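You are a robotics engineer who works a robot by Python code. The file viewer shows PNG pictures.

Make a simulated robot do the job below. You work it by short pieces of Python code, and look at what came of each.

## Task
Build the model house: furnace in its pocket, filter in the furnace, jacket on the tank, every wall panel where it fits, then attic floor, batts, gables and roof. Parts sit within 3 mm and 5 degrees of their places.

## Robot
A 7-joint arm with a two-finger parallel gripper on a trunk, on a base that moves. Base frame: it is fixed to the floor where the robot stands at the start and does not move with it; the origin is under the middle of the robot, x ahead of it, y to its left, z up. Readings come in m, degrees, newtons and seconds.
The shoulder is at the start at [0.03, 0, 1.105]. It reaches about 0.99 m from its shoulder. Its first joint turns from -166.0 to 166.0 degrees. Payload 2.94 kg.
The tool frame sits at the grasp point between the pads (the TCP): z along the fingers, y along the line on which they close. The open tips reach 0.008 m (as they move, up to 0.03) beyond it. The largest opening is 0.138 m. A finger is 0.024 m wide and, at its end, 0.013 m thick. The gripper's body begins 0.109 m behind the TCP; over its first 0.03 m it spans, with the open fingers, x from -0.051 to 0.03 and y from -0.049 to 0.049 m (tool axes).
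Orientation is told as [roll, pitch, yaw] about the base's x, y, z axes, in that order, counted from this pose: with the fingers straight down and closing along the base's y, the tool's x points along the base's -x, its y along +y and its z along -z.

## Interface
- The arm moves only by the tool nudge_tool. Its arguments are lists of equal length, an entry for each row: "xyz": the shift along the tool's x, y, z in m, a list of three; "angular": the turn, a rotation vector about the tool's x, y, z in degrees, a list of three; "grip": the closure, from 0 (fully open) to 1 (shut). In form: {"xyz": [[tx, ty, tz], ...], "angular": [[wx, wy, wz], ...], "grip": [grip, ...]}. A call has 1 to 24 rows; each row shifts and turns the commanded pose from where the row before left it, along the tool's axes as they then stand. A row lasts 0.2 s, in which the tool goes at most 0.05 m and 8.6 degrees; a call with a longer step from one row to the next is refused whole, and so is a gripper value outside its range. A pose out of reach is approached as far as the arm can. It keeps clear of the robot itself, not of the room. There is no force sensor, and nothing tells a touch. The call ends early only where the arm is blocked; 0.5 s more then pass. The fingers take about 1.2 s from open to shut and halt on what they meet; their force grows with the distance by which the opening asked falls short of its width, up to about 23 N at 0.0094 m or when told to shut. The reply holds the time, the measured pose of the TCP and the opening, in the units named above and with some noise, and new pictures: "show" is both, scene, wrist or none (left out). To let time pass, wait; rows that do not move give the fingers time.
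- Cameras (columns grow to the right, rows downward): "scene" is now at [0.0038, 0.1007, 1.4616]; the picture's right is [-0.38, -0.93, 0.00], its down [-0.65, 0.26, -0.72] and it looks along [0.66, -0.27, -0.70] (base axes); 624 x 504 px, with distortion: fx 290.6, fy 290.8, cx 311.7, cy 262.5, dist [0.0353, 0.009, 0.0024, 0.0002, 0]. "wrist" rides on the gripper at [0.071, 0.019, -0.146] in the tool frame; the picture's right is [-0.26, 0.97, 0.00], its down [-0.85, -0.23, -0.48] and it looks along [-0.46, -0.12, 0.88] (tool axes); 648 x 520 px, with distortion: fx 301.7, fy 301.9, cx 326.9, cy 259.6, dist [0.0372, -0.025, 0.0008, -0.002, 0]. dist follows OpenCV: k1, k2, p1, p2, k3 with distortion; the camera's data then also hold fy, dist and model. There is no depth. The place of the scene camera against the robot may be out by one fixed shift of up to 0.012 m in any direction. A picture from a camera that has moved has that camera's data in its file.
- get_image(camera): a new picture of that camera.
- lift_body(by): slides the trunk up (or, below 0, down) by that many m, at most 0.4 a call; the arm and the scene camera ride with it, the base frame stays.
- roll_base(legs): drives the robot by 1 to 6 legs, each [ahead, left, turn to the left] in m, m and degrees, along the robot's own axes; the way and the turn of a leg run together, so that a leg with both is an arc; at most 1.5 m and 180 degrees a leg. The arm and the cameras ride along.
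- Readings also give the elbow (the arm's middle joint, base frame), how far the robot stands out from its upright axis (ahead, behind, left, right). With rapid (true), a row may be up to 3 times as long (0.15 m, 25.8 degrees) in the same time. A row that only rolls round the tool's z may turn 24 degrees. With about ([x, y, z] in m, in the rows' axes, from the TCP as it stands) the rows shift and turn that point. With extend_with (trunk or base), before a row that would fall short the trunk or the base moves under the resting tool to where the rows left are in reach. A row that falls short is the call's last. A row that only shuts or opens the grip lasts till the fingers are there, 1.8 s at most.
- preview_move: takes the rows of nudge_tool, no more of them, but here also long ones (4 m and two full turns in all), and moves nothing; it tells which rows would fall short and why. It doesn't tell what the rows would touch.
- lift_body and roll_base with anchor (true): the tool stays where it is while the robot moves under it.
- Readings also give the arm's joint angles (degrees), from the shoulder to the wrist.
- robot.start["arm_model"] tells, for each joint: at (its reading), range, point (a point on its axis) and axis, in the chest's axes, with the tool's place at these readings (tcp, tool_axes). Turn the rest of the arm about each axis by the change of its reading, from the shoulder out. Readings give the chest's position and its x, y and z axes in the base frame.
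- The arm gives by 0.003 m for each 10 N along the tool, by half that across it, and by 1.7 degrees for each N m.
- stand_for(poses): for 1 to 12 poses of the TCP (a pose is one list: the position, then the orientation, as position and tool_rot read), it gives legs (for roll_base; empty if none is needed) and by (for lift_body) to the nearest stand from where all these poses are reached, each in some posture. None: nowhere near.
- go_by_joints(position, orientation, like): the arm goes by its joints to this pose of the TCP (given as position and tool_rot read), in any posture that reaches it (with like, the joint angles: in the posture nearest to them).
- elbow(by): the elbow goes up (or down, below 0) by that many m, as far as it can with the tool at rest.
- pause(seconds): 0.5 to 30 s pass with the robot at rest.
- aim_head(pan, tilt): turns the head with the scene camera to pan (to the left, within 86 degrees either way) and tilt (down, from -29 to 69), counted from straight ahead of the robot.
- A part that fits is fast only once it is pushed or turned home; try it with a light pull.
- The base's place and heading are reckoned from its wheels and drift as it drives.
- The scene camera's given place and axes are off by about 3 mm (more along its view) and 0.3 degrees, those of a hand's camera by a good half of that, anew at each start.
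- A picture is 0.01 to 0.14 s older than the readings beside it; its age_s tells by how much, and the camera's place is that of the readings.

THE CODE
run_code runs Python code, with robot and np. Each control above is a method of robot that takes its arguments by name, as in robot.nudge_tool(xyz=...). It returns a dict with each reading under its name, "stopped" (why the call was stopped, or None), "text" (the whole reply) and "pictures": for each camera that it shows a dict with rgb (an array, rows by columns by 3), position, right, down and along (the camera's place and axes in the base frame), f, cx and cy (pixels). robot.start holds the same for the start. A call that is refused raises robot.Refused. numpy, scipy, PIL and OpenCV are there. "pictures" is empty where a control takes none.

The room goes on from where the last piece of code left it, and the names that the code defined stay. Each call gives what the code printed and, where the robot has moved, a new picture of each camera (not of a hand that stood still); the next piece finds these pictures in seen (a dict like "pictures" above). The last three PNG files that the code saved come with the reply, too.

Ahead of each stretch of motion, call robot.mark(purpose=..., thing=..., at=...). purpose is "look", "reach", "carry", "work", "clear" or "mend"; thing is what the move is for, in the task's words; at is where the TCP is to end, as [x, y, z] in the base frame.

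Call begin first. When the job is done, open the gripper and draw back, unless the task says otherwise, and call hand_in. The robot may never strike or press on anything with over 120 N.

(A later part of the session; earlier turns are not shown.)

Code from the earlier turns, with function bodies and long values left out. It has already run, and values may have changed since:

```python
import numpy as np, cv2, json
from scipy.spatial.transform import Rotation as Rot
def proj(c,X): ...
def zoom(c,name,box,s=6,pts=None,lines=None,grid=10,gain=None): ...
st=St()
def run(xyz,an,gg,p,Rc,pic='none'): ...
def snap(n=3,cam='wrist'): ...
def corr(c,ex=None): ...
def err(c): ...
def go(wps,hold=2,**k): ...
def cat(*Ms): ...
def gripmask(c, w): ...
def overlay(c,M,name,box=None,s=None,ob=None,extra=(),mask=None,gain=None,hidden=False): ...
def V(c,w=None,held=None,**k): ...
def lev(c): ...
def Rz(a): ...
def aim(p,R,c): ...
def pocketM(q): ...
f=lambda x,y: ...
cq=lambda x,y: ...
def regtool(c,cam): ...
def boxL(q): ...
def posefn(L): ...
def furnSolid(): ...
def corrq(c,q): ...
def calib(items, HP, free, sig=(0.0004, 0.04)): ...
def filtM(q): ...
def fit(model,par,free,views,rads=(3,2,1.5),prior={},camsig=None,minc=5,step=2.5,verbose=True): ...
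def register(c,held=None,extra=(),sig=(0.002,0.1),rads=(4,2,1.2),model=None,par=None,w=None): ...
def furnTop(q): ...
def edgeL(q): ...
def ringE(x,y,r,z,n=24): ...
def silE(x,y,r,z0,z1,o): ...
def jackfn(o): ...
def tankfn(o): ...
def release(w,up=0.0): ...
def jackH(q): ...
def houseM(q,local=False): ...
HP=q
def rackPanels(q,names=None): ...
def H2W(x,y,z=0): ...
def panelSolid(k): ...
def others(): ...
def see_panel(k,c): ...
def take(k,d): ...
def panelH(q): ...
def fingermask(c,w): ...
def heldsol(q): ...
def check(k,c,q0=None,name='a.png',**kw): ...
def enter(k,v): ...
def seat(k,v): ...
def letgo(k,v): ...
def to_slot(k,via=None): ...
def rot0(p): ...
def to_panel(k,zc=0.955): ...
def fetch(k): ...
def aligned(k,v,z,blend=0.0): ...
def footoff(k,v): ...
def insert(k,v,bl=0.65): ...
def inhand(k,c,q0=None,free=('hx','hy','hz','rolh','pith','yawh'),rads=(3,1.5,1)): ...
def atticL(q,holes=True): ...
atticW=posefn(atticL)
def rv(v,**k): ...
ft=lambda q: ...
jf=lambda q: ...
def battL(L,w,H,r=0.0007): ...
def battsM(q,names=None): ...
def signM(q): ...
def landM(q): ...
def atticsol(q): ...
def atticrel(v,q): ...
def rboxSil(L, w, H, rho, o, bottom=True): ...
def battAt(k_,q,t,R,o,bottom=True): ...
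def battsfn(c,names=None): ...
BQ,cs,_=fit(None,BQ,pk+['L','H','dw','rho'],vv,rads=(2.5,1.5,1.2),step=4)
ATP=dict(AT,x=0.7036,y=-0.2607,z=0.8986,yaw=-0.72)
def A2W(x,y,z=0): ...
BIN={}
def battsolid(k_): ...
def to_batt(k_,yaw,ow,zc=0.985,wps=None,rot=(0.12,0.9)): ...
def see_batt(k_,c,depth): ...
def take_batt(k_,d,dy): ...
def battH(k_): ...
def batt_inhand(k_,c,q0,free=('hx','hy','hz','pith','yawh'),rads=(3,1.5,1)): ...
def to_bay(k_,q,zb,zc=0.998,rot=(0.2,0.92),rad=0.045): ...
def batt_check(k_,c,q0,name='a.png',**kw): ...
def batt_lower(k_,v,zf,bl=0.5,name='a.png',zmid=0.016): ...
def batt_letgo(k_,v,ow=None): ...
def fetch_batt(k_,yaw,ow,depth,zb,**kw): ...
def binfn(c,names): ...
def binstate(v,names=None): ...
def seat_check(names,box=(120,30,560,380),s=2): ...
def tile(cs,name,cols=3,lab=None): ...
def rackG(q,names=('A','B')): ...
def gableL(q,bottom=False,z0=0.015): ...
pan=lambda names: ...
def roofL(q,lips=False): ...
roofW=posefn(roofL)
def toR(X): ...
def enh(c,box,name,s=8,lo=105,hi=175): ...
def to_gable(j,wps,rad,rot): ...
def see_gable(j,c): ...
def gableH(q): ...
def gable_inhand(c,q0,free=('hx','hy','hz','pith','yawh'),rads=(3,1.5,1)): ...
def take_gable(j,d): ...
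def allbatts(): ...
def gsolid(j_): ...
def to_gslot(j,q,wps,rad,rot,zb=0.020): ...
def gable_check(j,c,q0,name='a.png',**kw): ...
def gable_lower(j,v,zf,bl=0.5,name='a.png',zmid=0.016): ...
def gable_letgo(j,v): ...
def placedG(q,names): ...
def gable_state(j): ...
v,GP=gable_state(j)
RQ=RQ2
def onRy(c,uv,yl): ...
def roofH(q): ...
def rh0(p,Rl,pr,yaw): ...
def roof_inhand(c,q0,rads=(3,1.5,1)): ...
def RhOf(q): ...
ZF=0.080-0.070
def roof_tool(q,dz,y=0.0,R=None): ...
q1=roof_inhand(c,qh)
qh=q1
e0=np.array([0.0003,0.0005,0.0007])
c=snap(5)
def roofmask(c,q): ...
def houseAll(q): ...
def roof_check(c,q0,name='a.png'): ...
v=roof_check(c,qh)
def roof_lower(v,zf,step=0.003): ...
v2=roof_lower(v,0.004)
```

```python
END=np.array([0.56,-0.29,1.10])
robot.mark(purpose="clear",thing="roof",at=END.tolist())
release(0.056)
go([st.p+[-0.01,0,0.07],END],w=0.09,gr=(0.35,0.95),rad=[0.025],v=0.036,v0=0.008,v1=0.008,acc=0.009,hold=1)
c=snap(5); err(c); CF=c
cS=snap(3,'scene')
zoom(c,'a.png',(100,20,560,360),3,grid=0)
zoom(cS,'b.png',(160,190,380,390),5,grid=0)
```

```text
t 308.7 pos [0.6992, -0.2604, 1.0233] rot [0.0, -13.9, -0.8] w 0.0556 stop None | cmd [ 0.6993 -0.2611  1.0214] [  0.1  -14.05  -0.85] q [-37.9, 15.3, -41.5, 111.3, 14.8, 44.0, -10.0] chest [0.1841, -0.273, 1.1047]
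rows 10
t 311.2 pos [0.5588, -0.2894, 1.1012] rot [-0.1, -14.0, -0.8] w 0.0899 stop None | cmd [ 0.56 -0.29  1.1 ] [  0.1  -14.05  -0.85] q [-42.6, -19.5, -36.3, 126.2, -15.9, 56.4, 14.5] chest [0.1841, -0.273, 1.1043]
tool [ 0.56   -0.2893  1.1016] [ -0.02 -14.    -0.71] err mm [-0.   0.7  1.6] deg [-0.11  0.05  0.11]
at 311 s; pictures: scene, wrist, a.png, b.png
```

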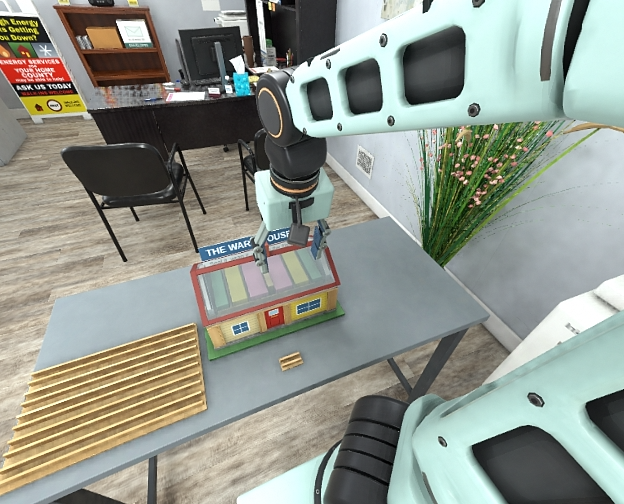

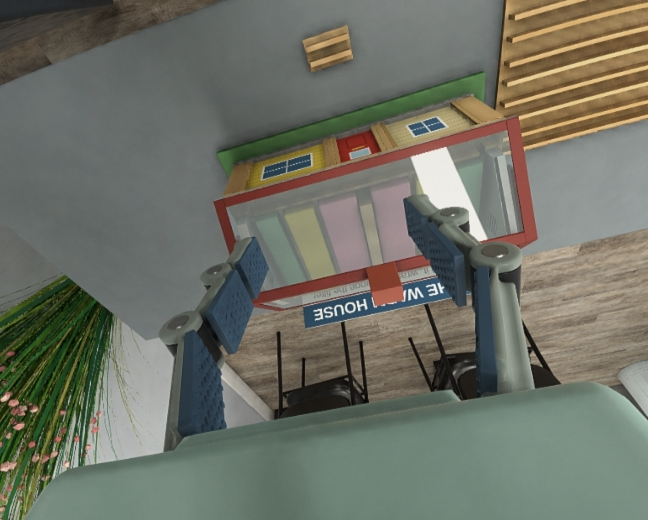

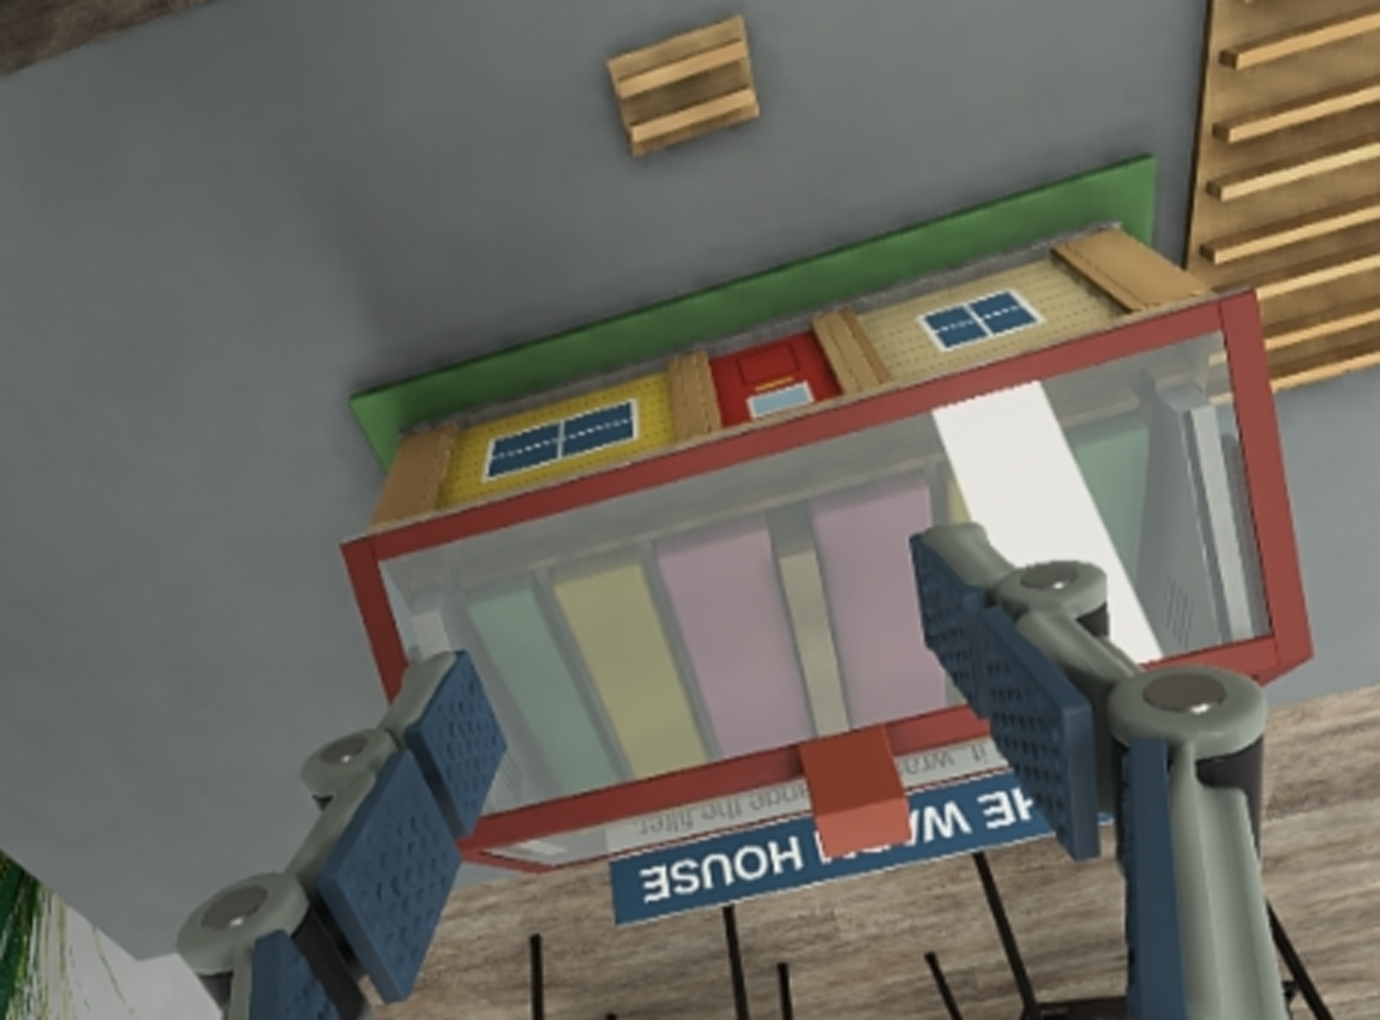

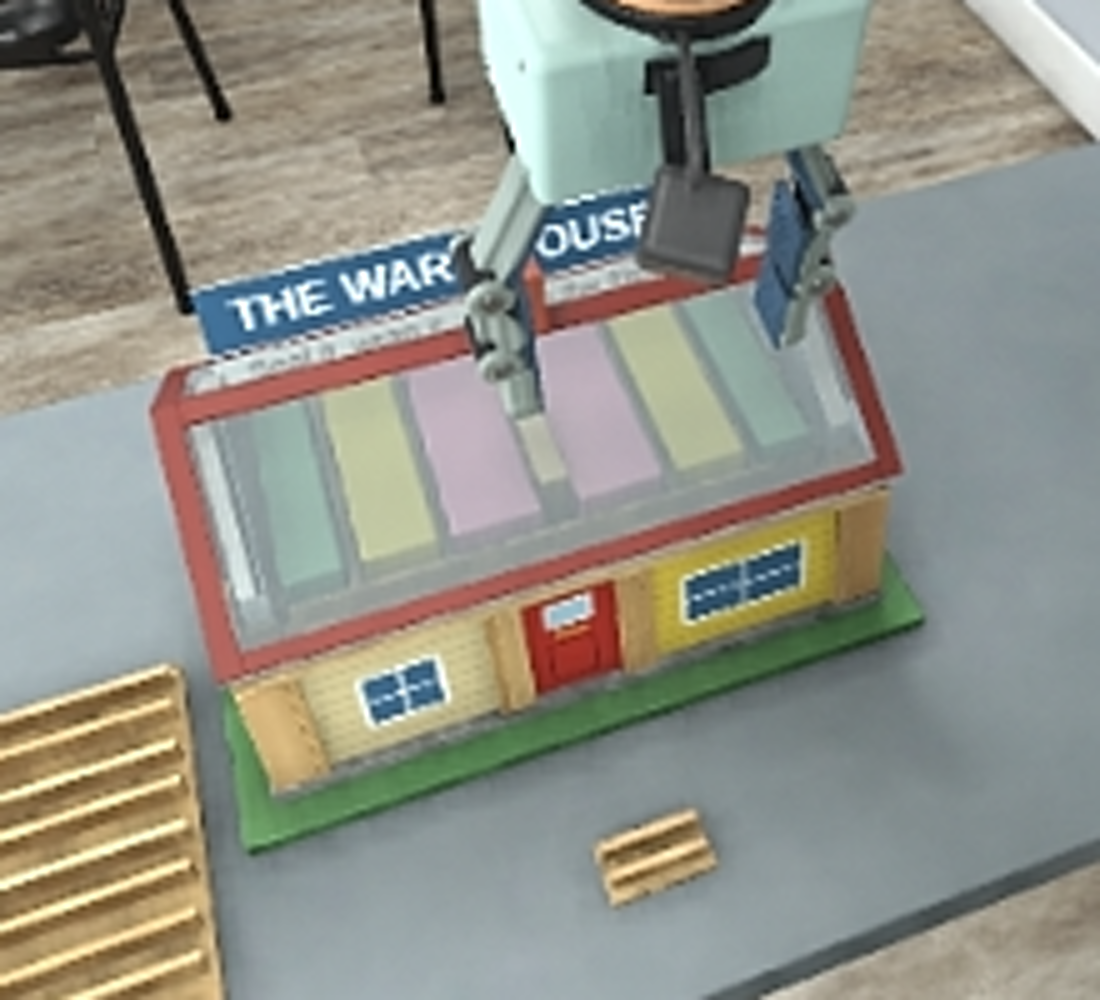

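```python
o=A2W(0,0,ZF); RF=dict(RQ,x=o[0],y=o[1],z=o[2],yaw=ATP['yaw'],rol=0.0,pit=0.0)
vv=V(CF)
def finalM(q):
    r=roofW(q); return cat(r,houseM(HP))
qF,cs,_=fit(finalM,RF,['x','y','z','yaw','rol','pit'],[dict(vv,extra=others()+atticW(ATP)[1],sig=(0.002,0.1))],rads=(3,2,1.2),step=2)
print('roof vs attic centre mm',((np.array([qF['x'],qF['y'],qF['z']])-o)*1000).round(1),'vs house centre mm',round((qF['x']-HP['x'])*1000,1),round((qF['y']-HP['y'])*1000,1),'deg',round(qF['rol'],2),round(qF['pit'],2),round(qF['yaw']-HP['yaw'],2))
q0=dict(BQ)
for j_ in BIN: q0.update({'x_'+j_:0,'y_'+j_:0,'z_'+j_:-0.001,'yaw_'+j_:0})
M=cat((roofW(qF)[0],[]),placedG(GP,'AB'),binfn(cs[0],list(BIN))(q0))
overlay(cs[0],M,'a.png',(200,100,550,320),4.3)
```

```text
x=0.7024(0.2)  y=-0.2621(0.2)  z=0.9147(0.6)  yaw=-0.72(0.07)  rol=0.02(0.11)  pit=-0.62(0.11)
 view 0 n 1260 mad 0.15 [-0.7 -0.1  1.2] [ 0.02 -0.07 -0.05]
roof vs attic centre mm [-1.2 -1.4  1.5] vs house centre mm -0.4 -0.9 deg 0.02 -0.62 -0.14
at 311 s; pictures: a.png
```

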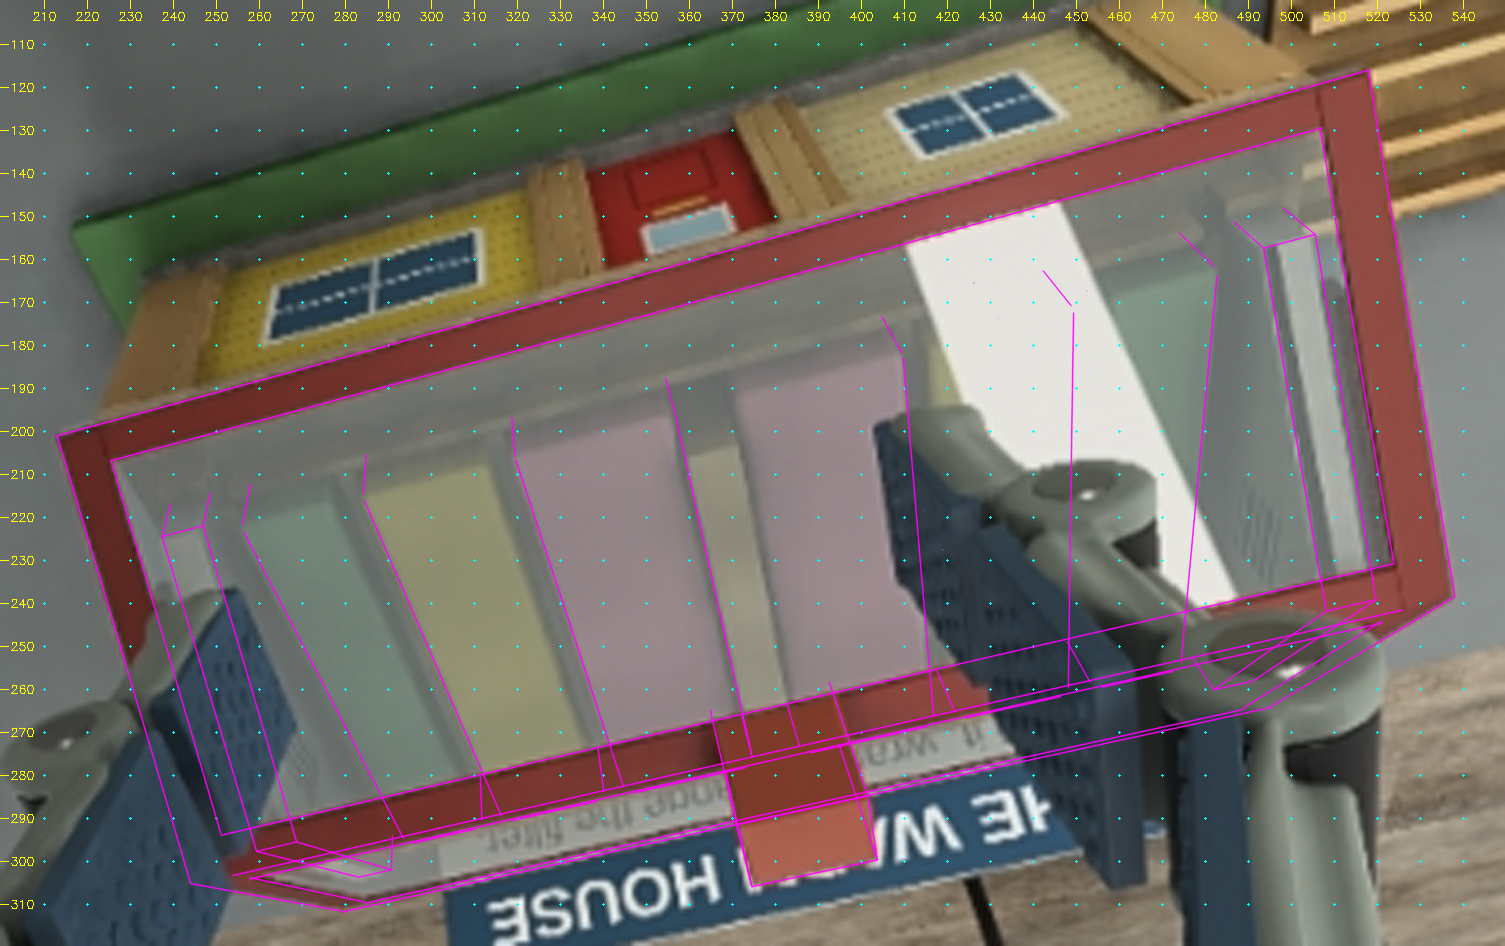

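Request:
hand_in()

```text
Handed in.
```

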